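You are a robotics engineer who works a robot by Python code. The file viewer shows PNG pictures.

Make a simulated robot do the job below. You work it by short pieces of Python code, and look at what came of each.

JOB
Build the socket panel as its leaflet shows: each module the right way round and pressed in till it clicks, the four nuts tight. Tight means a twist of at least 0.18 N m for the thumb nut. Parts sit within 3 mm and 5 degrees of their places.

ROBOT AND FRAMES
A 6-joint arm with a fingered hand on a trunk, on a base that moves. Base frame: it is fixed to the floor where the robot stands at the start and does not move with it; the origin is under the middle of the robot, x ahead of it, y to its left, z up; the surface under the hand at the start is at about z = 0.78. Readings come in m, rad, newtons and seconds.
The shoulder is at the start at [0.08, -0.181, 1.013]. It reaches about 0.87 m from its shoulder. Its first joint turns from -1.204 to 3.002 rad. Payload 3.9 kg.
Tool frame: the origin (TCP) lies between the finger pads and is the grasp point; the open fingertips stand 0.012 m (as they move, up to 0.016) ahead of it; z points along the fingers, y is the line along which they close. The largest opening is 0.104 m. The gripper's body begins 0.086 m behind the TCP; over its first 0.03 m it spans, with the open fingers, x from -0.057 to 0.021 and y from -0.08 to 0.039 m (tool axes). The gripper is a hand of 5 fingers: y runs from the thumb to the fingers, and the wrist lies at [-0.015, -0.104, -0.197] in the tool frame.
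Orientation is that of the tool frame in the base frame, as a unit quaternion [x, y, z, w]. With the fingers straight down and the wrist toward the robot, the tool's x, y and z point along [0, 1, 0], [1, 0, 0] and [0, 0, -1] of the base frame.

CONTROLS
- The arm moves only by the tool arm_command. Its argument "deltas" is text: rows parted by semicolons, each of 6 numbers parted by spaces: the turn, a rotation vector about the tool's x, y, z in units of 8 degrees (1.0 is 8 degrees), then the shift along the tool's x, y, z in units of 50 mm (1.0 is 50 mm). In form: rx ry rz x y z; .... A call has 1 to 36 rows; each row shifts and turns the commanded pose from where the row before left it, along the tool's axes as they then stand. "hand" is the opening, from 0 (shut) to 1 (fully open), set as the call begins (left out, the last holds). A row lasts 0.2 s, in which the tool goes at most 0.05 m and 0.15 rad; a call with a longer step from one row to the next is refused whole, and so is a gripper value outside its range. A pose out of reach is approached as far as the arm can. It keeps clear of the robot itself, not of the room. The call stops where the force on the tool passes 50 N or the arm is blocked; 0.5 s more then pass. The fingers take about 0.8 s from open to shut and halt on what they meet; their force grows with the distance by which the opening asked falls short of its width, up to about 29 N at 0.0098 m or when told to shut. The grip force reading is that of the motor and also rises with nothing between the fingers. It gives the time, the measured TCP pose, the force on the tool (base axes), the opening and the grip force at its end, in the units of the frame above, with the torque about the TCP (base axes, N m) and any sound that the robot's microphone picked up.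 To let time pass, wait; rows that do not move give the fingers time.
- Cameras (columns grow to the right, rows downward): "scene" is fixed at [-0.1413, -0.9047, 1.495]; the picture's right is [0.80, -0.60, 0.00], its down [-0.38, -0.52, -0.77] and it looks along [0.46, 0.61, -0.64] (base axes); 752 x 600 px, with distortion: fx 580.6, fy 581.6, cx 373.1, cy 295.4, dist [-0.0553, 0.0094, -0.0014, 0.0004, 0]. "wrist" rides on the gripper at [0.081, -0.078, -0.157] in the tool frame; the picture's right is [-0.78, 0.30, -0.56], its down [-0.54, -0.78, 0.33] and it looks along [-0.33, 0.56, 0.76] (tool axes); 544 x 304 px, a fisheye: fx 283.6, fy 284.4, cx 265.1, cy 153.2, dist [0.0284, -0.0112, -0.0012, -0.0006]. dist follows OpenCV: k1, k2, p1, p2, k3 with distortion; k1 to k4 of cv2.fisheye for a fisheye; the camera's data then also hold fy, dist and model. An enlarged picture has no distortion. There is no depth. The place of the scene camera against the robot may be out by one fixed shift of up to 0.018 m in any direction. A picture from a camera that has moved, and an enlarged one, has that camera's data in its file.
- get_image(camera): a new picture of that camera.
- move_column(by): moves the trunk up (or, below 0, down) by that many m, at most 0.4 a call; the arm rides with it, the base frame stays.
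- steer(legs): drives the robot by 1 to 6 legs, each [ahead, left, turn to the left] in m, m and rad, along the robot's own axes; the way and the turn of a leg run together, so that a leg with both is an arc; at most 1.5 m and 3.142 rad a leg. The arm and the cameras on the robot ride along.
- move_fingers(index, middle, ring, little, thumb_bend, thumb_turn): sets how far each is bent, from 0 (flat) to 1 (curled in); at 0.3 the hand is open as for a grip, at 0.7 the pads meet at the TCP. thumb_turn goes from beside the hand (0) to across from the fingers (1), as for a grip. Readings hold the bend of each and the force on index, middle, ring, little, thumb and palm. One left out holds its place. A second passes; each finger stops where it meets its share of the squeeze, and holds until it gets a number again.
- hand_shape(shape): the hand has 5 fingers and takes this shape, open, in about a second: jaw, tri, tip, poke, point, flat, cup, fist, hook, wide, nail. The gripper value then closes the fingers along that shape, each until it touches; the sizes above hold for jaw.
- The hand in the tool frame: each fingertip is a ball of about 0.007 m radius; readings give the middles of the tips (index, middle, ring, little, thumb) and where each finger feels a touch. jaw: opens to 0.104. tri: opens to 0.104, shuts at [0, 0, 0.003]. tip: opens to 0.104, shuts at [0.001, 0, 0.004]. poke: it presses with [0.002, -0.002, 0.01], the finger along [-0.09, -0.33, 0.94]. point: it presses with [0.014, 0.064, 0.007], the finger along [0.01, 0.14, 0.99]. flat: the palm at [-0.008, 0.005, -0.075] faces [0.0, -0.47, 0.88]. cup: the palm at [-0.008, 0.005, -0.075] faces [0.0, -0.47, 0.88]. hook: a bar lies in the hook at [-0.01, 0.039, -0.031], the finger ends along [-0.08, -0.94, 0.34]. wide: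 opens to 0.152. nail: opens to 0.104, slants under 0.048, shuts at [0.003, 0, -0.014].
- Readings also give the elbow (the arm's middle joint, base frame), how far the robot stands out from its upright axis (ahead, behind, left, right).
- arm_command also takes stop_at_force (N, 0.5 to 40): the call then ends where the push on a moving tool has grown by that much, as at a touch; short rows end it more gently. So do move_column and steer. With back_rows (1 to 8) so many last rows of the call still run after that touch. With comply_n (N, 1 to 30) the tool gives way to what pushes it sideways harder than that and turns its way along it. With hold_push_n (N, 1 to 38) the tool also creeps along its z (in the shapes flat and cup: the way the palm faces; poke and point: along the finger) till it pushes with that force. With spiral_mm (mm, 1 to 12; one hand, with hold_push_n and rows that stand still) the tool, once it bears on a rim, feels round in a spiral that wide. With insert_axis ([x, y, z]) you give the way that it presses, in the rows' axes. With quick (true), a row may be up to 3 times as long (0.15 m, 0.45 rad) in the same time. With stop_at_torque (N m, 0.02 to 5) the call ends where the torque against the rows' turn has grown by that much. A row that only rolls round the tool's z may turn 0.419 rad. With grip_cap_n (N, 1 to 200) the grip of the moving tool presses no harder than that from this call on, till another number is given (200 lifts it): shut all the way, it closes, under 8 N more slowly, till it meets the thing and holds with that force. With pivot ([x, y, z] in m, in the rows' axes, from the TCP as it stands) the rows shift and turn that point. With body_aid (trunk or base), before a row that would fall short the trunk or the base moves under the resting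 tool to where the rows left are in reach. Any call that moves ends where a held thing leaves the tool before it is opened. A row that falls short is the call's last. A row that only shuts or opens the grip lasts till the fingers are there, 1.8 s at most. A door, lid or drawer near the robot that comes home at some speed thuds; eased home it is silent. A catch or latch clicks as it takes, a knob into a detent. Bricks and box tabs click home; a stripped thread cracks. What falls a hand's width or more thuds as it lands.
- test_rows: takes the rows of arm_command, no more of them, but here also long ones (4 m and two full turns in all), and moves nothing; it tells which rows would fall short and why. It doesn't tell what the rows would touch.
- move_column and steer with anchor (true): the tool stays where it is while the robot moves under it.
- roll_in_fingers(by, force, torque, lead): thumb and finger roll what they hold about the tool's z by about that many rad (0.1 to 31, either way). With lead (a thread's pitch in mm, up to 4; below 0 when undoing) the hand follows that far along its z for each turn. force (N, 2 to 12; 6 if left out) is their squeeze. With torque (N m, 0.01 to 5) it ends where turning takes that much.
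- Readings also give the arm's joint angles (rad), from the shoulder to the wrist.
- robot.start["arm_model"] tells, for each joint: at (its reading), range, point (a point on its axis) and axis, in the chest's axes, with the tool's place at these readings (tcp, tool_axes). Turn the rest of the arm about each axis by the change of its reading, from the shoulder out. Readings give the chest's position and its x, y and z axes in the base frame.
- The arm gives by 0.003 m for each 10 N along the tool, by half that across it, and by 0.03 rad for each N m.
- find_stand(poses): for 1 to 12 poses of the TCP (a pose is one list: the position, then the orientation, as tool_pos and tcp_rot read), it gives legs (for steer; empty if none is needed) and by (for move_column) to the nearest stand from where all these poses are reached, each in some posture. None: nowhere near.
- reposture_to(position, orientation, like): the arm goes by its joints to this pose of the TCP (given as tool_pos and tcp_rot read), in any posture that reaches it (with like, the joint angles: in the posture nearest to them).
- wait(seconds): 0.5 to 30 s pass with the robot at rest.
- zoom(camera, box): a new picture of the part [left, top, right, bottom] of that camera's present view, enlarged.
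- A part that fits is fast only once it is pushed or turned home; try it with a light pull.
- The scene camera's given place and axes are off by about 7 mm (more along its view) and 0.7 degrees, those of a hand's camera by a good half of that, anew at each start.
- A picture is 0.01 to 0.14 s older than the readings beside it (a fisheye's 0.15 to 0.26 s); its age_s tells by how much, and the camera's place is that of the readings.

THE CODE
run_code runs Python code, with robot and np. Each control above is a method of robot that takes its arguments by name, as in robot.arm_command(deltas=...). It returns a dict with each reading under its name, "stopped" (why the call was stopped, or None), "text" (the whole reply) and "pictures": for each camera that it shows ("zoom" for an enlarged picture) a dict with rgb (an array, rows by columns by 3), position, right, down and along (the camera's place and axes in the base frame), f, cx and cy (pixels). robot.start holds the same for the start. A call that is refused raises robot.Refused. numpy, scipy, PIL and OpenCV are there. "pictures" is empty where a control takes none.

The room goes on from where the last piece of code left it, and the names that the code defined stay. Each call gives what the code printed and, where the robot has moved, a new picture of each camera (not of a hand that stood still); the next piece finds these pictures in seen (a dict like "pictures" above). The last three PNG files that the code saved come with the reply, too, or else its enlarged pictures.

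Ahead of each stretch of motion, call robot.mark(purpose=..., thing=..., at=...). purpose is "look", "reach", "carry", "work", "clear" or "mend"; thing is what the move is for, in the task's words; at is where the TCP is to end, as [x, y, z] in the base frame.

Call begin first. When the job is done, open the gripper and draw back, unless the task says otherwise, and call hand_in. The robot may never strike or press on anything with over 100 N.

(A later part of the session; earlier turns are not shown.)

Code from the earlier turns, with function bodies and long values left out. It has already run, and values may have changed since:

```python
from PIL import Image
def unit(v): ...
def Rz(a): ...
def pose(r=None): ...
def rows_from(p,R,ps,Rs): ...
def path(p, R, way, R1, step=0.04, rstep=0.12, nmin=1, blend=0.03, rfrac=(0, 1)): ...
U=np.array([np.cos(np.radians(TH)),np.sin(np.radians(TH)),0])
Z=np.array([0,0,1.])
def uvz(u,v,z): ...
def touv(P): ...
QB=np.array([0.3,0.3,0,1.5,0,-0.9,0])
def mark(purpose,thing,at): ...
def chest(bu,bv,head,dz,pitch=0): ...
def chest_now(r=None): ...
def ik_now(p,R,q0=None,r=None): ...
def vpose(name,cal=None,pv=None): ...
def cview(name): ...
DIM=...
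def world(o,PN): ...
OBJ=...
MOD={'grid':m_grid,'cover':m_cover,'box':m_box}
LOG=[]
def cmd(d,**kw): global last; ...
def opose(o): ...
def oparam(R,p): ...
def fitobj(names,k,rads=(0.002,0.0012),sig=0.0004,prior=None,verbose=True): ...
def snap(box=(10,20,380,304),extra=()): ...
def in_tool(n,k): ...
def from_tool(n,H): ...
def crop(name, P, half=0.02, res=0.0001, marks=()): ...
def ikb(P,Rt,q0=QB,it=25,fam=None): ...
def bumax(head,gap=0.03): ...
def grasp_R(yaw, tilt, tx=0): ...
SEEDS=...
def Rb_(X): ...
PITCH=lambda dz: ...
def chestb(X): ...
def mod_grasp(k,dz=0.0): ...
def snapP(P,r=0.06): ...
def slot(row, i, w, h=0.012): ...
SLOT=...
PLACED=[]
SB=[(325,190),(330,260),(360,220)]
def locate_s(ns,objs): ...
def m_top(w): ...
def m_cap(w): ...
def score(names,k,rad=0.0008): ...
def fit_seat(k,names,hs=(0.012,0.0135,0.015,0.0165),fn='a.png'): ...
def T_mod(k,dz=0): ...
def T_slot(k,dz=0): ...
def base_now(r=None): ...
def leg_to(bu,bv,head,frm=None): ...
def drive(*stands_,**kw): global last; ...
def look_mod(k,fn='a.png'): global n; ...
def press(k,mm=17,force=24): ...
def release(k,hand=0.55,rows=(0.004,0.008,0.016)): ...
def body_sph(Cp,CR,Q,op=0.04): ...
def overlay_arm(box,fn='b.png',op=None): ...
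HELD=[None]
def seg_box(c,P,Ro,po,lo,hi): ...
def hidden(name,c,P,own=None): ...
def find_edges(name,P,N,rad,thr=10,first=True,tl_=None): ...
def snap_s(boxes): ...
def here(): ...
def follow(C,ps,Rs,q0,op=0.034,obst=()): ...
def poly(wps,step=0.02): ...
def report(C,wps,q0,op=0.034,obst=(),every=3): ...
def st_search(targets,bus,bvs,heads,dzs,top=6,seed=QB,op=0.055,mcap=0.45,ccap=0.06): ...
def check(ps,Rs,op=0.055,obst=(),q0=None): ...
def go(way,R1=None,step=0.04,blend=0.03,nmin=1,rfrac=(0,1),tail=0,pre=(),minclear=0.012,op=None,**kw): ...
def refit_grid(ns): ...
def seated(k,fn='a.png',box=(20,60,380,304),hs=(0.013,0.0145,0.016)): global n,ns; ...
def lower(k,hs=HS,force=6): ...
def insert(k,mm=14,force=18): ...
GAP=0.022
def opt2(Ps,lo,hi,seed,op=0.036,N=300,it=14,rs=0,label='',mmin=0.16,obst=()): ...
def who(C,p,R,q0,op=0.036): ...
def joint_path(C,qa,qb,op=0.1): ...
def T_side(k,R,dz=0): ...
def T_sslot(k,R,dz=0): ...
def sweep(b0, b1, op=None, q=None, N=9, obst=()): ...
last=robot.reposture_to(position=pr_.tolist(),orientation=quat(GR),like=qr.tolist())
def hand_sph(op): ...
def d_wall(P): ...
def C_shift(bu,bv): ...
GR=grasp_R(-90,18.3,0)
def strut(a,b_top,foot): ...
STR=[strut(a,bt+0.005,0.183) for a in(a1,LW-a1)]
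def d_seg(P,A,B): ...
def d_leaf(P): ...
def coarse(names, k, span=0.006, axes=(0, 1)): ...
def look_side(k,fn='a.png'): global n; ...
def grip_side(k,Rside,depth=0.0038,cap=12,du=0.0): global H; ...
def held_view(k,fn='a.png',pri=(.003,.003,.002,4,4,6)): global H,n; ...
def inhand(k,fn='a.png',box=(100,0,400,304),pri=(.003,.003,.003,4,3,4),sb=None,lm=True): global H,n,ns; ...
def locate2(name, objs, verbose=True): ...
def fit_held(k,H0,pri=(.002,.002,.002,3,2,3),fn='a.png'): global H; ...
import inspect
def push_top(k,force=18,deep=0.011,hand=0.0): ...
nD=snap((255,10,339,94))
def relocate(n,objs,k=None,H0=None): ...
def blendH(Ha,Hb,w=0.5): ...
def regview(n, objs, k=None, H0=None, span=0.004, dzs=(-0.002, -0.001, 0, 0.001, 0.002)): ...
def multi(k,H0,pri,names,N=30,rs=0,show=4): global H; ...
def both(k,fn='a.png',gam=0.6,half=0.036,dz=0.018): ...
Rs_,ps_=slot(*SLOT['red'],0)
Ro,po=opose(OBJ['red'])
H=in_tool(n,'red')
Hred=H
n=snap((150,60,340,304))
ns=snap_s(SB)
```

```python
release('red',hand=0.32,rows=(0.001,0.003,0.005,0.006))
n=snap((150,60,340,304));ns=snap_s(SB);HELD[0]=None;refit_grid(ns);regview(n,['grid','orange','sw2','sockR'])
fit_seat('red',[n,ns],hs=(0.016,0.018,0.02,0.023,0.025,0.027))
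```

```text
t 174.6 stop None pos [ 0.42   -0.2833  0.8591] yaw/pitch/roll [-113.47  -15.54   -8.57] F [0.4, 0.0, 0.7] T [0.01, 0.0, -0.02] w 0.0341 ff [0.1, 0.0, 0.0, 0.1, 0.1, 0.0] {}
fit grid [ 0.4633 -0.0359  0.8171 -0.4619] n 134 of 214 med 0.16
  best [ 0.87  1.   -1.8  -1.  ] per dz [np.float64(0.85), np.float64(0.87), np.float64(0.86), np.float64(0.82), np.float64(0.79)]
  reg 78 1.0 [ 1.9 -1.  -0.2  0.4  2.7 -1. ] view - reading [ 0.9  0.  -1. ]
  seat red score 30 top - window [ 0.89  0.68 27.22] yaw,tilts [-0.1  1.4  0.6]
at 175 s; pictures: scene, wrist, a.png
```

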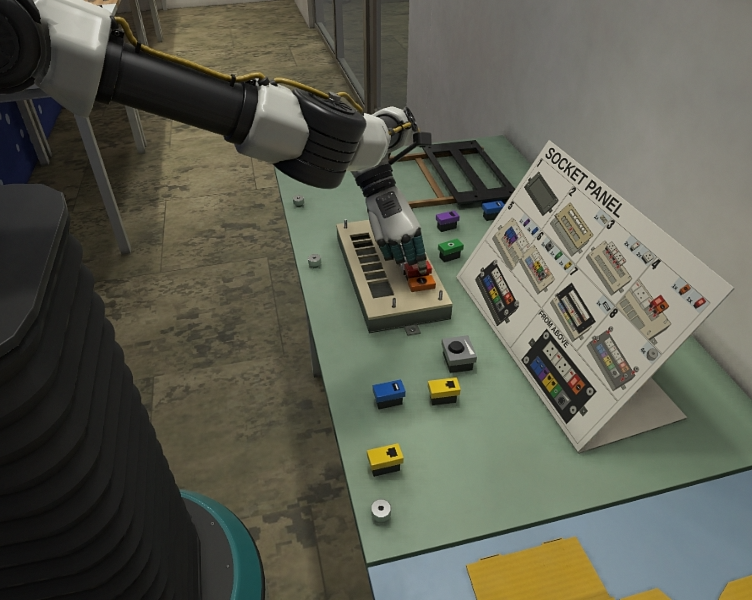

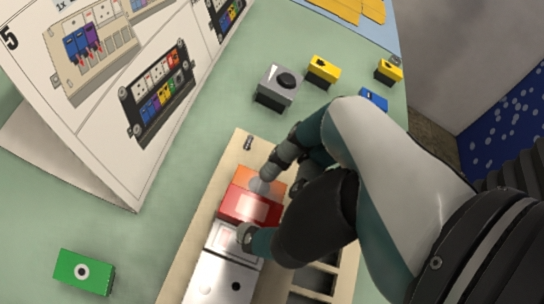

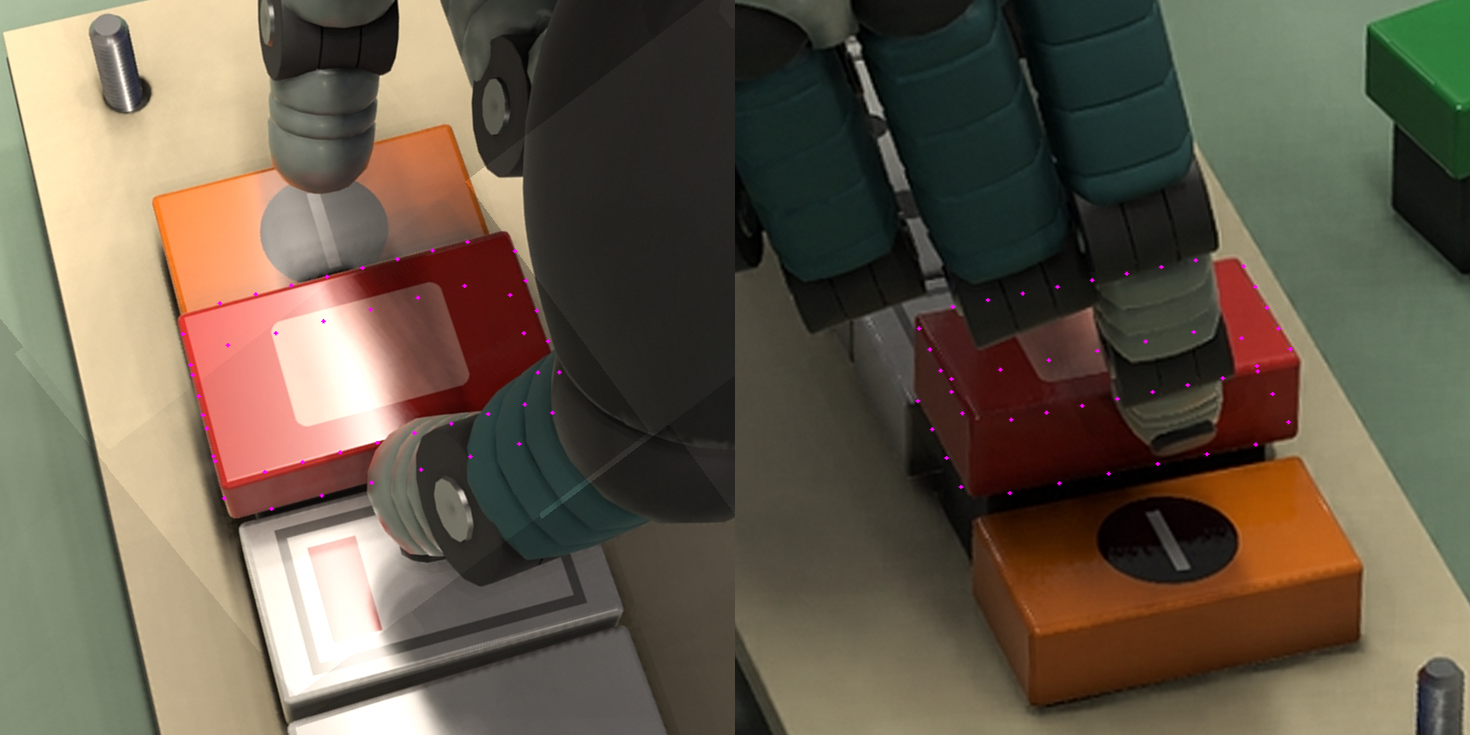

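```python
push_top('red')
```

```text
lateral [0.1 1.7 0. ]
t 177.3 stop stopped in row 10: the force on the tool changed by as much as was asked; the commanded pose now lies on the row's line, as far along as the tool got pos [ 0.4219 -0.283   0.8436] yaw/pitch/roll [-113.53  -15.96   -8.78] F [0.6, -2.2, 4.1] T [0.05, -0.03, 0.01] w 0.0009 ff [18.6, 0.0, 0.0, 0.1, 23.8, 0.1] {'heard': 'snap'}
  >> ['touch: [[-0.0038, 0.0108, 0.0111], -, -, -, [-0.0051, -0.0137, 0.0109]]', 'heard: snap', "stopped in row 10: the force on the tool changed by as much as was asked; the commanded pose now lies on the row's line, as far along as the tool got"]
  tips bottom above grid [15.  16.5] heard snap
at 177 s; pictures: scene, wrist
```

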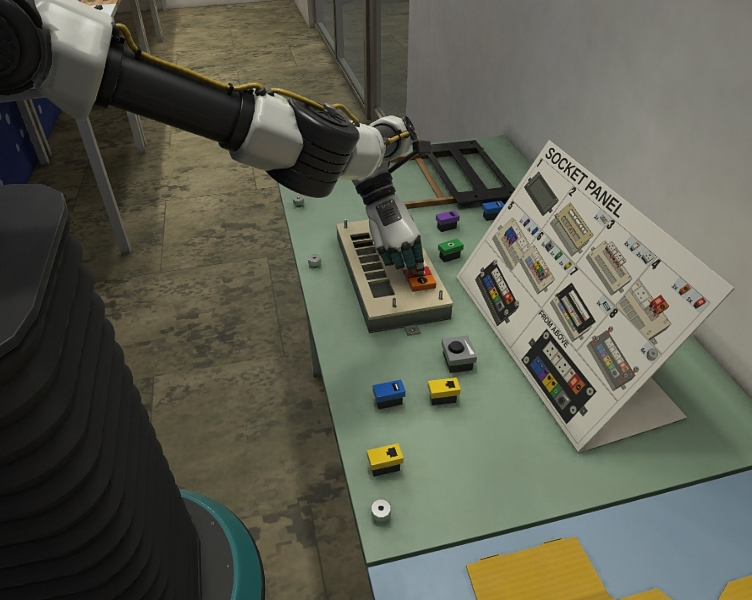

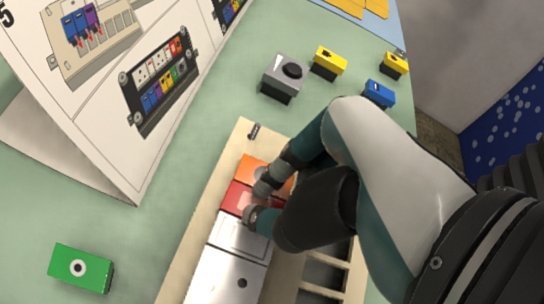

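```python
if 'red' not in PLACED: PLACED.append('red')
OBJ['red']=oparam(*slot(*SLOT['red'],0.013))
print(SEEDS,QB,DIM,list(OBJ),list(MOD))
im=crop(nD,uvz(0.871,-0.316,0.79),0.03,0.0001);Image.fromarray(im).save('a.png')
```

```text
{'B': array([ 0.5,  0.6,  0. ,  1.2,  0. , -0.9,  0. ]), 'Bf': array([0.5, 0.6, 0. , 1.2, 0. , 0.9, 0. ]), 'A': array([-0.5,  2.2,  0. ,  1. ,  0. , -0.9,  0. ]), 'Af': array([-0.5,  2.2,  0. ,  1. ,  0. ,  0.9,  0. ]), 'B2': array([-0.2,  1.1,  0. ,  1.2,  1.5, -0.9,  0. ]), 'B3': array([-0.2,  1.1,  0. ,  1.2, -1.5, -0.9,  0. ]), 'A2': array([-0.5,  2.2,  0. ,  1. ,  1.5, -0.9,  0. ]), 'A3': array([-0.5,  2.2,  0. ,  1. , -1.5, -0.9,  0. ]), 'C': array([ 2.7,  2.1,  0. ,  0.7, -2. , -0.6,  1.8]), 'D': array([-0.8,  1.3,  0. ,  0.8,  2.7, -0.5, -1.6]), 'E': array([-0.8,  1.3,  0. ,  0.8, -0.4,  0.5,  1.6]), 'F': array([-0.9,  1.3,  0. ,  1. ,  1.3, -1. ,  2.6]), 'G': array([-0.9,  1.3,  0. ,  0.8, -1.6,  1. , -0.8]), 'L': array([ 1.3,  1.1,  0. ,  0.5, -0.4, -1.1,  1.7]), 'Lf': array([ 1.3,  1.1,  0. ,  0.5,  2.6,  1.1, -1.4])} [ 0.3  0.3  0.   1.5  0.  -0.9  0. ] {'W': np.float64(0.14980245258240266), 'L': np.float64(0.29583290007014335), 'pitch': np.float64(0.026017413147453237), 'wl': np.float64(0.03925732046362286), 'rib': np.float64(0.004800549361860713), 'row': np.float64(0.03598627934699425), 'hu': np.float64(0.05805875762071467), 'hv': np.float64(0.1311706424161672), 'hu2': np.float64(-0.026042352558362673), 'hr': np.float64(0.0036278206741461715), 'cwl': np.float64(0.0480772165971377), 'cwv': np.float64(0.2092981150418513), 'bu': np.float64(0.136599025036902), 'bv': np.float64(0.22870253051334483), 'ml': np.float64(0.04461244741454141), 'm1': np.float64(0.0245346564711257), 'm2': np.float64(0.050572847398036865), 'bl': np.float64(0.038169006438299874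), 'b1': np.float64(0.020327825472304408), 'mh': np.float64(0.031741675943188385), 'ch': np.float64(0.012078385320987697)} ['grid', 'cover', 'box', 'sw1', 'red', 'blue1', 'purple', 'green', 'sockF', 'dim', 'yel1', 'blue2', 'sockR', 'orange', 'yel2', 'sw2'] ['grid', 'cover', 'box', 'sw1', 'red', 'blue1', 'purple', 'green', 'sockF', 'dim', 'yel1', 'blue2', 'sockR', 'orange', 'yel2', 'sw2']
at 177 s; pictures: a.png
```

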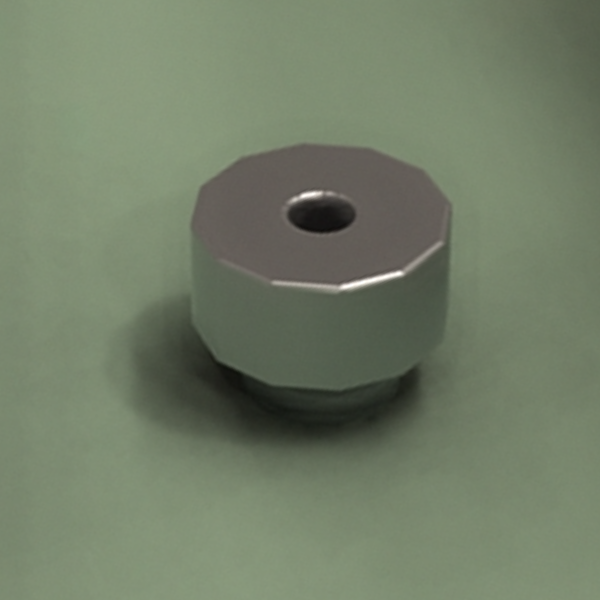

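```python
def crop_ray(name,P,px,py,half,res):
    tl_=cview(name);c=tl_[0]['position'];d=unit(P-c);a=unit(np.cross(d,Z));b=np.cross(d,a);return c,unit(P+(px*res-half)*a+(py*res-half)*b-c)
c,r=crop_ray(nD,uvz(0.871,-0.316,0.79),321,213,0.03,0.0001)
for z_ in(0.798,0.8): print(touv(c+r*(z_-c[2])/r[2]))
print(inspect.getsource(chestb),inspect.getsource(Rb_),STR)
PD=c+r*(0.799-c[2])/r[2]
for tl in(0.01,3,6):
  for rs in(0,1):
    X,Q=opt2([PD-0.002*Z,PD+0.02*Z],[30,-0.06,-0.40,0.0,-100,-tl,-tl],[110,0.0,0.0,0.32,-10,tl,tl],SEEDS['G'],op=0.04,rs=rs,label='tilt<=%g'%tl,mmin=0.12)
```

```text
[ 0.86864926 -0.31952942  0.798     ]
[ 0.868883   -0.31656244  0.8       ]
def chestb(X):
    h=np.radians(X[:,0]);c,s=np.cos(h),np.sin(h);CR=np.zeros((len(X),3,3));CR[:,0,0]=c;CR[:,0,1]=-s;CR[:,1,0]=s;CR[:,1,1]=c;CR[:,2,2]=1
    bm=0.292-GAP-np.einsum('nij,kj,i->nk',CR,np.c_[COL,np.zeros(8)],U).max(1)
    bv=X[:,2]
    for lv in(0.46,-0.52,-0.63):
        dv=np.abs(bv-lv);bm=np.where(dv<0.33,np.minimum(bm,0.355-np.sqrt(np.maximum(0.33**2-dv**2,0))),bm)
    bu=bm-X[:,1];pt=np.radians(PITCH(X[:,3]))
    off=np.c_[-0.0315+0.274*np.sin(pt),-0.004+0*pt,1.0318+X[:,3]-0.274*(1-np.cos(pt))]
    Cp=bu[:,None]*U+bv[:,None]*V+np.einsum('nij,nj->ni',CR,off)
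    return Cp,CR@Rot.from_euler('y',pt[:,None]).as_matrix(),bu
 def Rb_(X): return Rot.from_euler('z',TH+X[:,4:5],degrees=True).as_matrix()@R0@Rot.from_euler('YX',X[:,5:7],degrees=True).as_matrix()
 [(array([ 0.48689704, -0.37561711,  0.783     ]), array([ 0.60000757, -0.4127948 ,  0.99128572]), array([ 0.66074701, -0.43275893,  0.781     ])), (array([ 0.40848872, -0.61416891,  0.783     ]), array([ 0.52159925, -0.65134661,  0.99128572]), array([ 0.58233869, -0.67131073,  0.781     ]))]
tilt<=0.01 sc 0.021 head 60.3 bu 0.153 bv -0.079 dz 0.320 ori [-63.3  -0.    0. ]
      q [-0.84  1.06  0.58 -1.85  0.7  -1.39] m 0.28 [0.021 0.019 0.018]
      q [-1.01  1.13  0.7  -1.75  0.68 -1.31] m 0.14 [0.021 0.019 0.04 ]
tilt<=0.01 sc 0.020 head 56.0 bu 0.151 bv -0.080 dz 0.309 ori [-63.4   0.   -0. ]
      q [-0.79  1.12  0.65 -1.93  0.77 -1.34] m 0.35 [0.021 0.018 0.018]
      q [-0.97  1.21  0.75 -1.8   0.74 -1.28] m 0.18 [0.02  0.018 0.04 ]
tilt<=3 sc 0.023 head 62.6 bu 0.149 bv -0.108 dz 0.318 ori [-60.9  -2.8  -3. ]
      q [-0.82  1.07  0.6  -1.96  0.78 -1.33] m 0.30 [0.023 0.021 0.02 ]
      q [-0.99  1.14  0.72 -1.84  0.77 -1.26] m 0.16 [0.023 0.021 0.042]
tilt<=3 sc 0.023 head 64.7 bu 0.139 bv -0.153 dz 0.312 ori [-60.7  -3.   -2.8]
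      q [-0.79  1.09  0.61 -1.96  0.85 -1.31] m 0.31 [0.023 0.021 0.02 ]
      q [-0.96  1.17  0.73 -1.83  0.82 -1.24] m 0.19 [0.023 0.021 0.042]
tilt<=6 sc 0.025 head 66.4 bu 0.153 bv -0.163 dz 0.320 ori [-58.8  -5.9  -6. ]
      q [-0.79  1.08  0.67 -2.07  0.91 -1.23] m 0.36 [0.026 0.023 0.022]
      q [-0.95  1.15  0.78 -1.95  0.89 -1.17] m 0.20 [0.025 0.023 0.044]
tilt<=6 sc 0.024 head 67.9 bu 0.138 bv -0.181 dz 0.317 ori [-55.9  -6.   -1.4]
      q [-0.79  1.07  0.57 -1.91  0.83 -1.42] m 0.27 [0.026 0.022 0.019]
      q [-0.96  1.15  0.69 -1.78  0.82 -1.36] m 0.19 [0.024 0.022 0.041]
at 177 s; pictures: none, as the robot has not moved
```

```python
print(GAP)
PD=uvz(0.869,-0.316,0.799)
for tl in(0.01,2,5):
  for rs in(0,1):
    X,Q=opt2([PD-0.002*Z,PD+0.02*Z],[20,0.0,-0.40,0.0,-100,-tl,-tl],[110,0.06,0.0,0.32,-10,tl,tl],SEEDS['G'],op=0.04,rs=rs,label='tilt<=%g'%tl,mmin=0.12)
```

```text
0.022
tilt<=0.01 sc 0.020 head 67.4 bu 0.109 bv -0.258 dz 0.270 ori [-63.5   0.    0. ]
      q [-0.78  1.22  0.65 -1.79  0.95 -1.25] m 0.25 [0.02  0.018 0.018]
      q [-1.02  1.33  0.74 -1.58  0.89 -1.2 ] m 0.13 [0.02  0.018 0.04 ]
tilt<=0.01 sc 0.020 head 67.4 bu 0.109 bv -0.254 dz 0.272 ori [-63.5  -0.    0. ]
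      q [-0.79  1.22  0.64 -1.79  0.94 -1.25] m 0.25 [0.02  0.018 0.018]
      q [-1.02  1.32  0.74 -1.58  0.88 -1.21] m 0.13 [0.02  0.018 0.04 ]
tilt<=2 sc 0.020 head 67.8 bu 0.110 bv -0.255 dz 0.273 ori [-63.9   0.3   0.1]
      q [-0.79  1.21  0.64 -1.78  0.94 -1.24] m 0.26 [0.02  0.018 0.018]
      q [-1.02  1.31  0.73 -1.58  0.88 -1.2 ] m 0.13 [0.02  0.018 0.04 ]
tilt<=2 sc 0.021 head 67.7 bu 0.110 bv -0.261 dz 0.271 ori [-60.4  -2.    0. ]
      q [-0.78  1.22  0.64 -1.8   0.95 -1.31] m 0.25 [0.021 0.019 0.018]
      q [-1.01  1.32  0.74 -1.59  0.89 -1.27] m 0.14 [0.021 0.019 0.04 ]
tilt<=5 sc 0.019 head 67.9 bu 0.108 bv -0.255 dz 0.280 ori [-61.2  -0.1   3.5]
      q [-0.77  1.19  0.58 -1.72  0.89 -1.38] m 0.28 [0.02  0.017 0.016]
      q [-1.    1.28  0.69 -1.53  0.84 -1.33] m 0.16 [0.019 0.017 0.038]
tilt<=5 sc 0.022 head 68.2 bu 0.107 bv -0.266 dz 0.277 ori [-55.   -3.3   4.4]
      q [-0.76  1.19  0.57 -1.7   0.88 -1.52] m 0.27 [0.022 0.02  0.015]
      q [-0.99  1.28  0.68 -1.5   0.83 -1.48] m 0.16 [0.022 0.02  0.037]
at 177 s; pictures: none, as the robot has not moved
```

```python
def TT(ks): 
    T=[]
    for k in ks: T+=[T_mod(k),T_slot(k)]
    return T
bus=np.arange(-0.26,0.11,0.04);bvs=np.arange(-0.32,0.3,0.04);heads=np.arange(-30,70,10)
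for ks in (['purple','blue1','blue2','dim','yel1','yel2','green'],['blue2','dim','yel1','yel2','green'],['purple','blue1','blue2'],['purple','blue1','green']):
    print(ks);st_search(TT(ks),bus,bvs,heads,[0.3],top=3)
```

```text
['purple', 'blue1', 'blue2', 'dim', 'yel1', 'yel2', 'green']
[  0.06   0.24 -10.     0.3 ] m [0.46 0.45 0.32 0.43 0.09 0.45 0.4  0.47 0.24 0.46 0.07 0.48 0.74 0.51] clear [0.11  0.133 0.12  0.164 0.169 0.147 0.044 0.117 0.092 0.122 0.211 0.116
 0.013 0.115]
[  0.06   0.24 -20.     0.3 ] m [ 0.29  0.47 -0.01  0.25  0.29  0.36  0.66  0.6   0.57  0.52  0.4   0.54
  0.54  0.56] clear [0.11  0.133 0.12  0.164 0.169 0.147 0.044 0.117 0.092 0.122 0.211 0.116
 0.013 0.115]
[  0.06   0.2  -20.     0.3 ] m [ 0.21  0.3  -0.02  0.09  0.26  0.19  0.69  0.55  0.55  0.41  0.32  0.52
  0.44  0.53] clear [0.11  0.133 0.118 0.164 0.169 0.147 0.044 0.117 0.092 0.122 0.211 0.116
 0.013 0.115]
['blue2', 'dim', 'yel1', 'yel2', 'green']
[ -0.06   0.2  -10.     0.3 ] m [0.36 0.46 0.61 0.8  0.57 0.63 0.41 0.71 0.57 0.78] clear [0.169 0.147 0.044 0.117 0.092 0.122 0.211 0.116 0.013 0.115]
[ -0.06   0.16 -10.     0.3 ] m [0.37 0.34 0.66 0.77 0.58 0.5  0.33 0.58 0.54 0.67] clear [0.169 0.147 0.044 0.117 0.092 0.122 0.211 0.116 0.013 0.115]
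[  0.06   0.24 -20.     0.3 ] m [0.29 0.36 0.66 0.6  0.57 0.52 0.4  0.54 0.54 0.56] clear [0.169 0.147 0.044 0.117 0.092 0.122 0.211 0.116 0.013 0.115]
['purple', 'blue1', 'blue2']
[0.02 0.28 0.   0.3 ] m [0.76 0.48 0.24 0.48 0.23 0.5 ] clear [0.11  0.133 0.12  0.164 0.169 0.147]
[  0.06   0.24 -10.     0.3 ] m [0.46 0.45 0.32 0.43 0.09 0.45] clear [0.11  0.133 0.12  0.164 0.169 0.147]
[  0.1   0.2 -20.    0.3] m [0.18 0.28 0.21 0.04 0.05 0.16] clear [0.11  0.133 0.12  0.164 0.169 0.147]
['purple', 'blue1', 'green']
[ 2.0e-02 -1.2e-01  5.0e+01  3.0e-01] m [0.86 0.5  0.52 0.43 0.68 0.39] clear [0.11  0.133 0.124 0.164 0.013 0.115]
[ 0.06 -0.2  60.    0.3 ] m [0.76 0.41 0.61 0.39 0.67 0.42] clear [0.11  0.133 0.124 0.164 0.013 0.115]
[ 2.0e-02 -1.6e-01  6.0e+01  3.0e-01] m [0.83 0.5  0.56 0.47 0.5  0.38] clear [0.11  0.133 0.124 0.164 0.013 0.115]
at 177 s; pictures: none, as the robot has not moved
```

```python
ks=['purple','blue1','blue2','dim','yel1','yel2','green']
T=[T_mod(k) for k in ks]+[T_slot('blue1'),T_slot('dim')]+[T_mod(k,0.075) for k in ['blue1','yel2','blue2']]
S,m,Q=st_search(T,np.arange(-0.08,0.08,0.02),np.arange(0.16,0.36,0.02),np.arange(-20,6,3),[0.22,0.26,0.3,0.32],top=8,ccap=0.01)
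print(bumax(-8),bumax(0))
```

```text
[  0.06   0.24 -17.     0.32] m [ 0.34 -0.02  0.23  0.58  0.49  0.3   0.59  0.31  0.65  0.33  0.32 -0.01] clear [0.11  0.121 0.169 0.044 0.092 0.211 0.013 0.164 0.117 0.118 0.236 0.191]
[  0.06   0.22 -17.     0.32] m [ 0.3  -0.02  0.19  0.58  0.47  0.38  0.54  0.23  0.62  0.3   0.25 -0.02] clear [0.11  0.12  0.169 0.044 0.092 0.211 0.013 0.164 0.117 0.118 0.236 0.19 ]
[  0.06   0.22 -20.     0.3 ] m [ 0.25 -0.01  0.26  0.67  0.55  0.35  0.49  0.17  0.57  0.25  0.2  -0.02] clear [0.11  0.12  0.169 0.044 0.092 0.211 0.013 0.164 0.117 0.118 0.236 0.19 ]
[  0.06   0.18 -20.     0.3 ] m [ 0.17 -0.02  0.27  0.71  0.56  0.27  0.4   0.01  0.54  0.18 -0.02 -0.02] clear [0.11  0.115 0.169 0.044 0.092 0.211 0.013 0.164 0.117 0.118 0.231 0.184]
[  0.04   0.24 -17.     0.3 ] m [ 0.35 -0.02  0.25  0.63  0.54  0.39  0.59  0.32  0.63  0.27  0.28 -0.02] clear [0.11  0.119 0.169 0.044 0.092 0.211 0.013 0.164 0.117 0.118 0.236 0.191]
[  0.04   0.24 -14.     0.32] m [ 0.4  -0.02  0.2   0.55  0.47  0.14  0.64  0.37  0.66  0.28  0.32 -0.01] clear [0.11  0.12  0.169 0.044 0.092 0.211 0.013 0.164 0.117 0.118 0.236 0.189]
[  0.06   0.2  -20.     0.3 ] m [ 0.21 -0.02  0.26  0.69  0.55  0.32  0.44  0.09  0.55  0.21 -0.   -0.02] clear [0.11  0.118 0.169 0.044 0.092 0.211 0.013 0.164 0.117 0.118 0.234 0.189]
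[  0.06   0.2  -17.     0.32] m [ 0.26 -0.02  0.19  0.6   0.46  0.35  0.5   0.16  0.6   0.26 -0.   -0.03] clear [0.11  0.119 0.169 0.044 0.092 0.211 0.013 0.164 0.117 0.118 0.235 0.19 ]
0.08947774888946786 0.08147836469394212
at 177 s; pictures: none, as the robot has not moved
```

```python
S1=(0.02,-0.12,50.)
st_search([T_mod('purple'),T_mod('blue1'),T_slot('blue1'),T_slot('purple'),T_mod('purple',0.12),T_mod('blue1',0.08),T_slot('blue1',0.07),T_slot('purple',0.07)],np.arange(-0.06,0.08,0.02),np.arange(-0.24,-0.04,0.02),np.arange(44,68,4),[0.3],top=4)
C1=chest(*S1,0.3,PITCH(0.3));Cn=chest_now()
for z_ in(0.93,0.96):
    pa,Ra=mod_grasp('purple',z_-0.8118)
    qb=ikb((C1[1].T@(pa-C1[0]))[None],(C1[1].T@Ra)[None],QB)[0][0]
    p,R=pose();qa,ma,_=ik_now(np.r_[p[:2],z_-0.02],R,last['joint angles']);print(qa.round(2),ma,qb.round(2))
    joint_path(Cn,qa,qb,0.02)
print([ (i,l['time_s']) for i,l in enumerate(LOG) if 'posture' in l['text']])
```

```text
[ 2.0e-02 -1.4e-01  4.8e+01  3.0e-01] m [0.82 0.35 0.37 0.44 0.51 0.75 0.36 0.35] clear [0.11  0.124 0.164 0.133 0.116 0.117 0.188 0.163]
[ 2.0e-02 -1.6e-01  5.2e+01  3.0e-01] m [0.85 0.35 0.42 0.48 0.51 0.75 0.35 0.35] clear [0.11  0.124 0.164 0.133 0.116 0.117 0.188 0.163]
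[ 4.0e-02 -1.6e-01  5.2e+01  3.0e-01] m [0.82 0.51 0.35 0.4  0.47 0.77 0.34 0.35] clear [0.11  0.124 0.164 0.133 0.116 0.117 0.188 0.163]
[ 4.0e-02 -1.8e-01  5.2e+01  3.0e-01] m [0.8  0.39 0.33 0.38 0.47 0.76 0.32 0.37] clear [0.11  0.124 0.164 0.133 0.116 0.117 0.188 0.163]
[-0.19  1.23  0.    1.13 -2.32  1.78 -0.31] 0.22320612629726733 [-0.05  0.71  0.    1.78  0.11 -1.47  1.26]
[[0.5, -0.1, 0.91], [0.45, -0.02, 0.88], [0.4, 0.07, 0.88], [0.36, 0.14, 0.91], [0.33, 0.2, 0.95], [0.33, 0.24, 1.01], [0.34, 0.26, 1.05], [0.37, 0.26, 1.08], [0.4, 0.25, 1.08], [0.41, 0.22, 1.06], [0.41, 0.19, 1.01], [0.39, 0.16, 0.97], [0.35, 0.12, 0.93]]
leaf 0.129 wall 0.398 table 0.075
[-0.28  1.35  0.    1.19 -2.17  1.77 -0.26] 0.12124990583632775 [-0.05  0.78  0.    1.85  0.17 -1.54  1.28]
[[0.5, -0.1, 0.94], [0.45, -0.02, 0.91], [0.4, 0.06, 0.9], [0.35, 0.14, 0.93], [0.33, 0.2, 0.98], [0.32, 0.24, 1.03], [0.34, 0.26, 1.08], [0.37, 0.26, 1.1], [0.4, 0.25, 1.1], [0.41, 0.22, 1.08], [0.41, 0.19, 1.04], [0.39, 0.16, 1.0], [0.35, 0.12, 0.96]]
leaf 0.144 wall 0.398 table 0.103
[]
at 177 s; pictures: none, as the robot has not moved
```

```python
p,R=pose();pc=np.r_[p[:2],0.922]
mark('clear','red module',pc)
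go(pc,GR,step=0.03,nmin=3)
n=snap((150,60,340,304));ns=snap_s(SB);refit_grid(ns);regview(n,['grid','orange','sw2','sockR']);fit_seat('red',[n,ns],hs=(0.013,0.0145,0.016))
```

```text
check: margin 0.15 leaf/wall/table [0.103 0.398 0.073] q end [-0.29  1.32  1.18 -2.19  1.72 -0.25]
t 178.8 stop None pos [ 0.4199 -0.2815  0.9189] yaw/pitch/roll [-113.09  -16.59   -6.96] F [0.1, 0.0, -0.2] T [0.0, 0.01, -0.01] w 0.0 ff [0.0, 0.1, 0.0, 0.1, 0.1, 0.1] {}
   err uvz mm [-2.4  0.6 -3.1] ang [0.12 0.33 0.22]
fit grid [ 0.4645 -0.0364  0.8171 -0.4906] n 137 of 214 med 0.14
  best [ 0.98  1.   -1.8  -1.  ] per dz [np.float64(0.96), np.float64(0.98), np.float64(0.98), np.float64(0.97), np.float64(0.93)]
  reg 96 0.43 [-0.3 -0.3  0.7  0.4  2.2 -0.9] view - reading [ 0.8  1.5 -0.6]
  seat red score 32 top - window [ 0.81 -0.17 14.29] yaw,tilts [0.5 1.3 1.2]
at 179 s; pictures: scene, wrist, a.png
```

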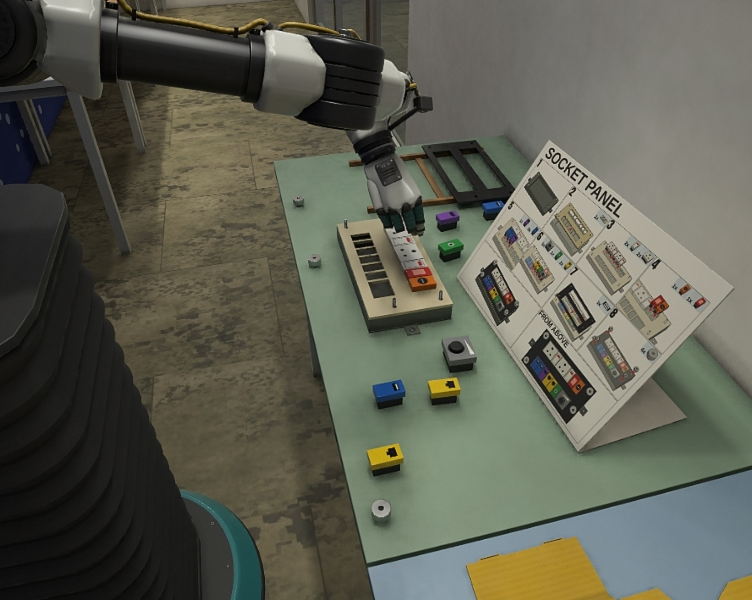

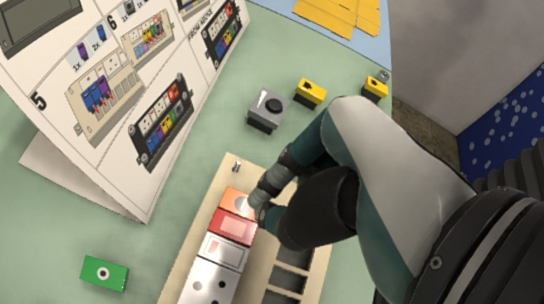

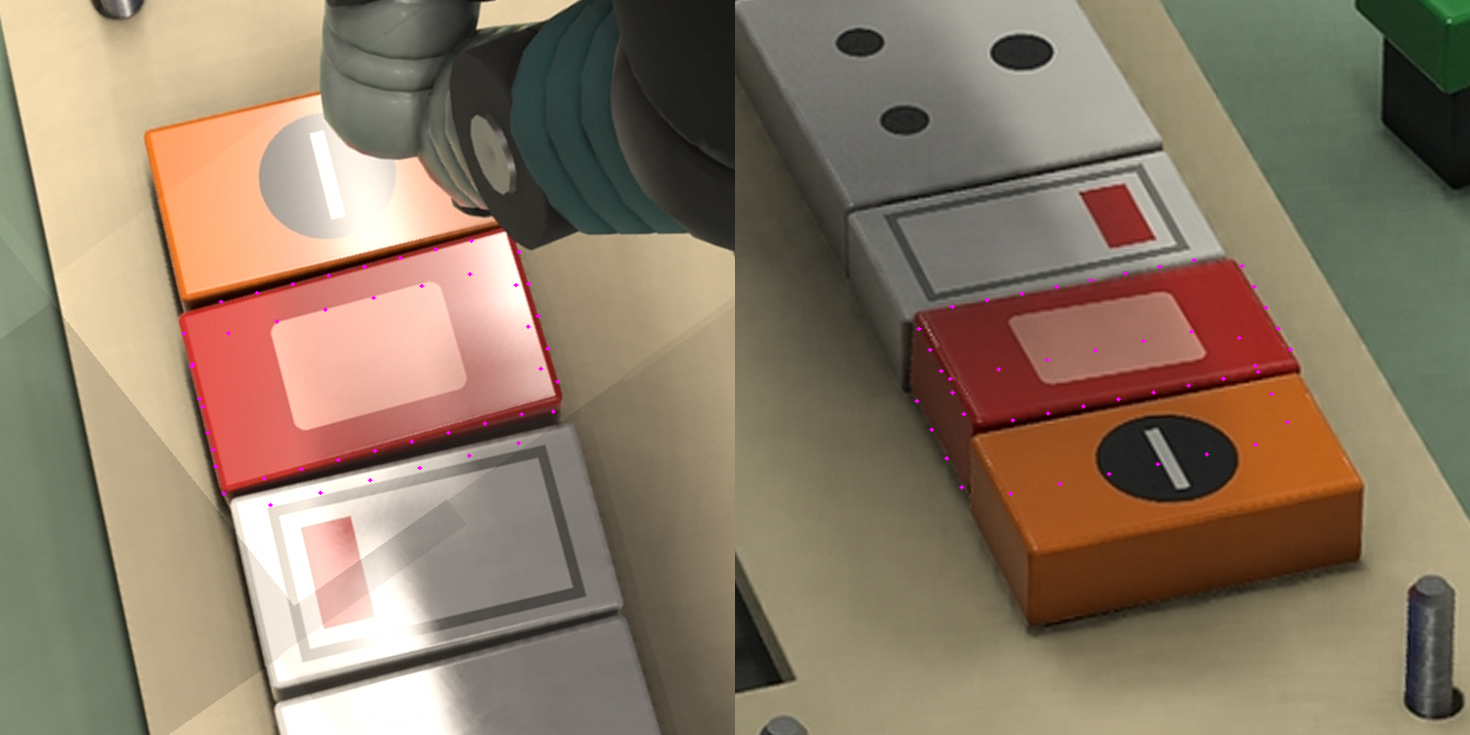

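```python
Rp=grasp_R(-90,16,6);c_=np.array([-0.004,0.011,0.011]);tgt=slot(*SLOT['red'],0.013)[1]-0.004*U
pt=tgt-Rp@c_;mark('work','red module',pt)
p,R=here()
ps,Rs=path(p,R,[pt+0.008*Z],Rp,step=0.03,blend=0.0,nmin=3,rfrac=(0,1))
ps=ps+[pt+z_*Z for z_ in(0.004,0.0,-0.004,-0.008,-0.012)];Rs=Rs+[Rp]*5
d=rows_from(p,R,ps,Rs);print(robot.test_rows(deltas=d)['text'][:120]);check(ps[:-3],Rs[:-3],0.01)
go(pt+0.008*Z,Rp,step=0.03,nmin=3)
n=snap((150,60,340,304));regview(n,['grid','orange','sw2','sockR'])
p,R=here();print('nail - target',(touv(p+R@c_-tgt)*1000).round(1));ns=snap_s(SB);both('red',dz=0,gam=0.8)
```

```text
every row is in reach
fingertips at the last pose, as now bent (base frame): [[0.429, -0.275, 0.831], [0.401, -0.27, 0.8
   check: margin 0.19 leaf/wall/table [0.097 0.395 0.057] q end [-0.17  1.12  1.03 -2.36  1.58 -0.36]
   check: margin 0.19 leaf/wall/table [0.101 0.395 0.066] q end [-0.19  1.15  1.06 -2.33  1.58 -0.34]
t 180.3 stop None pos [ 0.4245 -0.2734  0.8516] yaw/pitch/roll [-1.112e+02 -1.721e+01  6.000e-02] F [0.3, 0.3, 0.3] T [0.01, -0.03, -0.01] w 0.0 ff [0.0, 0.1, 0.1, 0.1, 0.0, 0.0] {}
   err uvz mm [0.  0.1 0.8] ang [ 0.4  -0.15  0.31]
  best [ 0.94  2.   -2.2   1.  ] per dz [np.float64(0.89), np.float64(0.9), np.float64(0.94), np.float64(0.94), np.float64(0.92)]
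  reg 80 0.58 [ 1.3  0.   2.2  1.3  2.7 -1.2] view - reading [ 0.9 -0.4 -0.1]
nail - target [ 1.  -0.2  8.6]
at 180 s; pictures: scene, wrist, a.png
```

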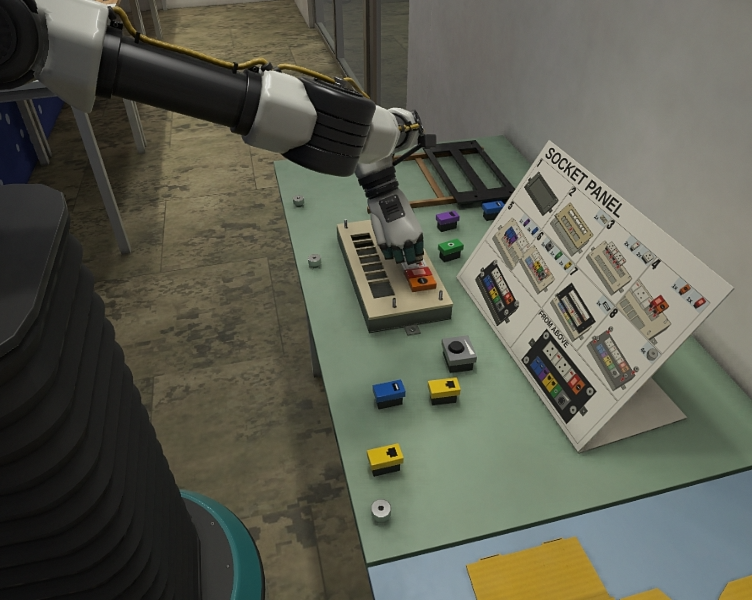

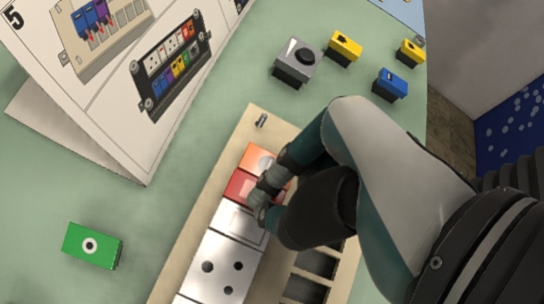

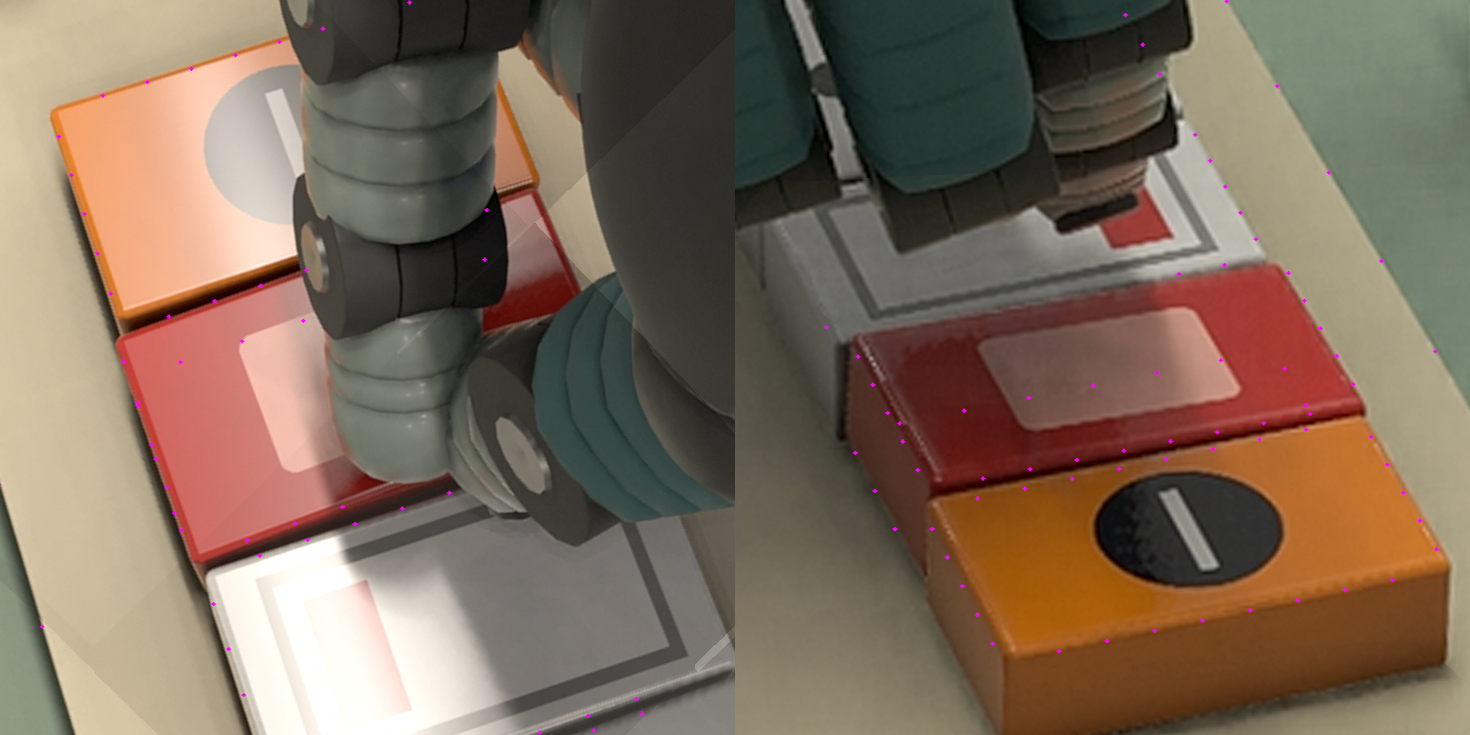

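```python
p,R=here();d0=tgt-(p+R@c_);d0[2]=0
ps=[p+d0-Z*z_ for z_ in(0.004,0.008,0.011,0.014,0.017,0.020)]
cmd(rows_from(p,R,ps,[R]*len(ps)),stop_at_force=15)
p2,R2=pose();print('nail height',round(((p2+R2@c_)[2]-OBJ['grid'][2])*1000,1))
ns=snap_s(SB);Image.fromarray(crop(ns,tgt,0.04,0.0001)).save('a.png')
```

```text
t 182.2 stop stopped in row 6: the force on the tool changed by as much as was asked; the commanded pose now lies on the row's line, as far along as the tool got pos [ 0.4259 -0.2729  0.8409] yaw/pitch/roll [-1.1131e+02 -1.6980e+01  8.0000e-02] F [1.3, 0.0, 3.7] T [0.03, 0.06, 0.01] w 0.0 ff [0.0, 0.0, 0.0, 0.0, 0.1, 0.0] {}
  >> ["stopped in row 6: the force on the tool changed by as much as was asked; the commanded pose now lies on the row's line, as far along as the tool got"]
nail height 11.0
at 182 s; pictures: scene, wrist, a.png
```

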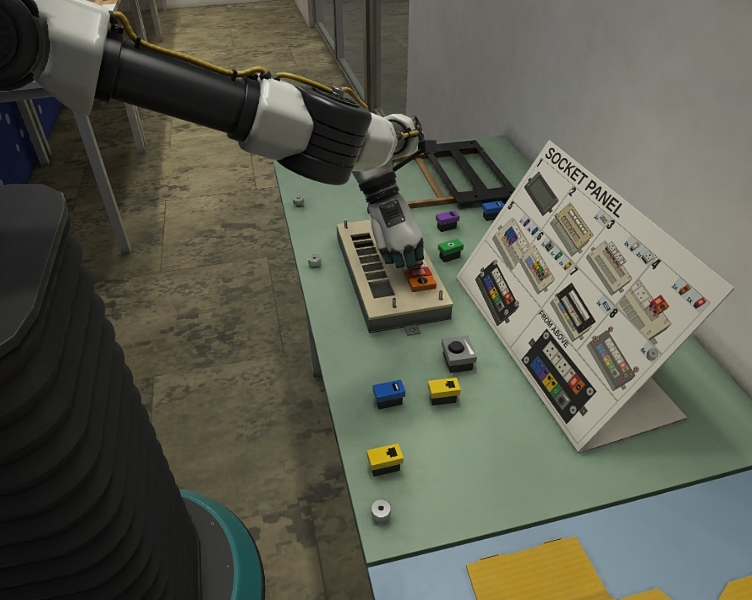

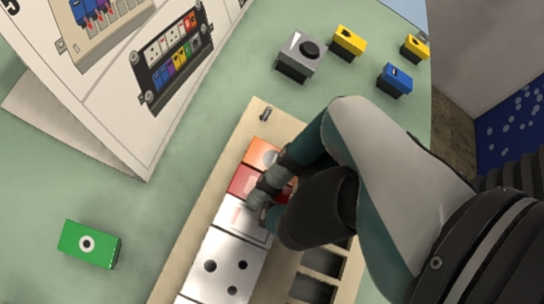

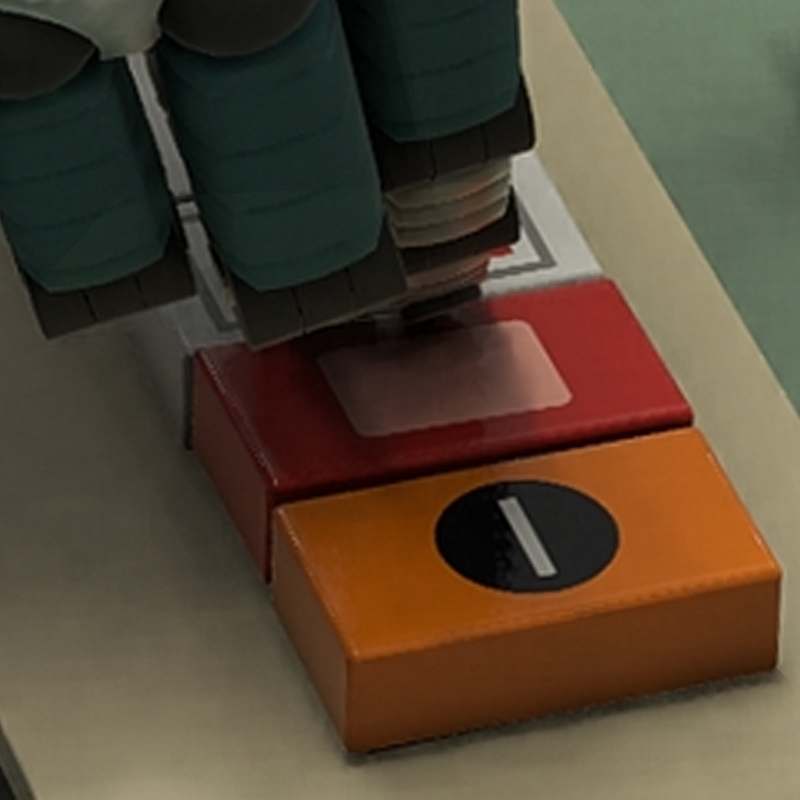

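```python
print(last['text'])
n=snap((150,60,340,304));refit_grid(ns);regview(n,['grid','orange','sw2','sockR'])
for k in['orange','red']: fit_seat(k,[n,ns],hs=(0.013,0.0145,0.016),fn=None)
p,R=here();print((touv(p+np.array(last['fingertips'])@R.T-slot(*SLOT['red'],0)[1])*1000).round(1))
both('red',dz=0,gam=0.7)
```

```text
time_s: 182.2
tool_pos: [0.4259, -0.2729, 0.8409]
tcp_rot: [0.972, -0.183, 0.145, -0.028]
wrist_force: [1.3, 0.0, 3.7]
torque: [0.03, 0.06, 0.01]
width: 0.0
finger_force: 11.9
shape: tip
bend: [0.72, 1.0, 1.0, 1.0, 0.69, 1.0]
finger forces: [0.0, 0.0, 0.0, 0.0, 0.1, 0.0]
fingertips: [[0.0035, -0.0015, 0.0021], [-0.0083, -0.002, -0.059], [-0.0253, -0.0041, -0.0656], [-0.0367, -0.005, -0.071], [-0.0061, -0.0054, 0.0011]]
joint angles: [-0.188, 1.133, 0.0, 1.045, -2.339, 1.562, -0.347]
elbow: [0.1938, -0.3542, 1.186]
joints allow a turn about the tool's z of: [2.443, -1.396]
trunk travel left (down, up): [-0.434, 0.023]
robot x, y, heading: [-0.2552, -0.1807, 1.18]
stands out: [0.315, 0.308, 0.285, 0.698]
chest position: [-0.2629, -0.2122, 1.3293]
chest axes: [[0.3845, 0.9231, -0.0015], [-0.9231, 0.3845, 0.0044], [0.0046, -0.0003, 1.0]]
stopped in row 6: the force on the tool changed by as much as was asked; the commanded pose now lies on the row's line, as far along as the tool got
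fit grid [ 0.4645 -0.0364  0.8171 -0.4854] n 129 of 214 med 0.14
  best [ 0.95  0.6  -3.2   0.  ] per dz [np.float64(0.9), np.float64(0.95), np.float64(0.95), np.float64(0.93), np.float64(0.87)]
  reg 74 0.65 [ 0.5 -1.   1.1 -0.3  3.1 -1.8] view - reading [ 0.5 -0.5 -0.1]
  seat orange score 35 top - window [ 0.36  0.18 13.49] yaw,tilts [0.2 0.9 0.8]
  seat red score 20 top - window [-0.24  0.53 15.54] yaw,tilts [0.5 0.5 1.2]
[[  2.   12.1  22.8]
 [-26.1   5.7  78. ]
 [-44.3   7.1  79.8]
 [-56.8   7.4  81.9]
 [ -7.6  15.9  21.5]]
at 182 s; pictures: a.png
```

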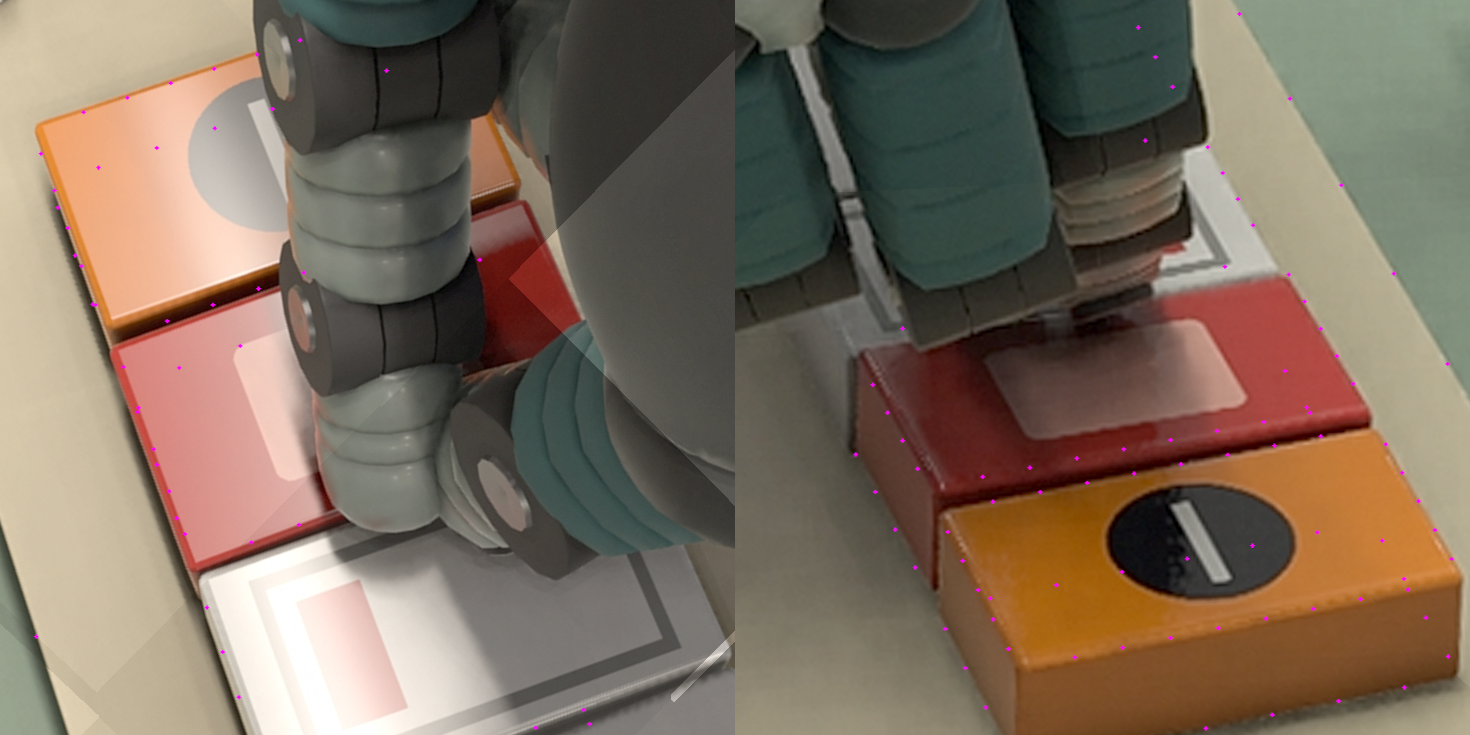

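```python
p,R=pose();pc=np.r_[p[:2],0.92]
mark('clear','red module',pc)
go(pc,GR,step=0.03,nmin=3,rfrac=(0.3,1),hand=0.2)
n=snap((150,60,340,304));ns=snap_s(SB);refit_grid(ns)
OBJ['red']=oparam(*slot(*SLOT['red'],0.013));regview(n,['grid','orange','sw2','sockR'])
for k in['orange','sw2','red']: fit_seat(k,[n,ns],hs=(0.013,0.0145,0.016),fn=None)
Image.fromarray(np.hstack([crop(v_,tgt,0.04,0.00011)[:720,:720] for v_ in(n,ns)])).save('a.png')
```

```text
check: margin 0.20 leaf/wall/table [0.1   0.394 0.066] q end [-0.2   1.27  1.16 -2.27  1.77 -0.28]
t 183.6 stop None pos [ 0.4247 -0.2729  0.9197] yaw/pitch/roll [-113.28  -16.97   -7.3 ] F [0.8, 0.6, -0.8] T [0.04, 0.0, -0.01] w 0.0205 ff [0.0, 0.0, 0.1, 0.0, 0.0, 0.0] {}
   err uvz mm [-1.1 -0.5 -0.3] ang [-0.18 -0.07  0.09]
fit grid [ 0.4645 -0.0364  0.8171 -0.4881] n 140 of 214 med 0.14
  best [ 0.92  0.6  -2.6  -2.  ] per dz [np.float64(0.92), np.float64(0.91), np.float64(0.88), np.float64(0.82), np.float64(0.76)]
  reg 103 0.49 [-0.  -0.7 -2.  -0.8  3.4  1.1] view - reading [-0.6  0.2 -2.7]
  seat orange score 45 top - window [ 0.46 -0.32 13.9 ] yaw,tilts [0.2 1.6 0.9]
  seat sw2 score 28 top - window [ 0.03 -0.68 13.23] yaw,tilts [0.3 0.5 0.4]
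  seat red score 30 top - window [-0.21  0.31 15.43] yaw,tilts [1.1 1.7 1.1]
at 184 s; pictures: scene, wrist, a.png
```

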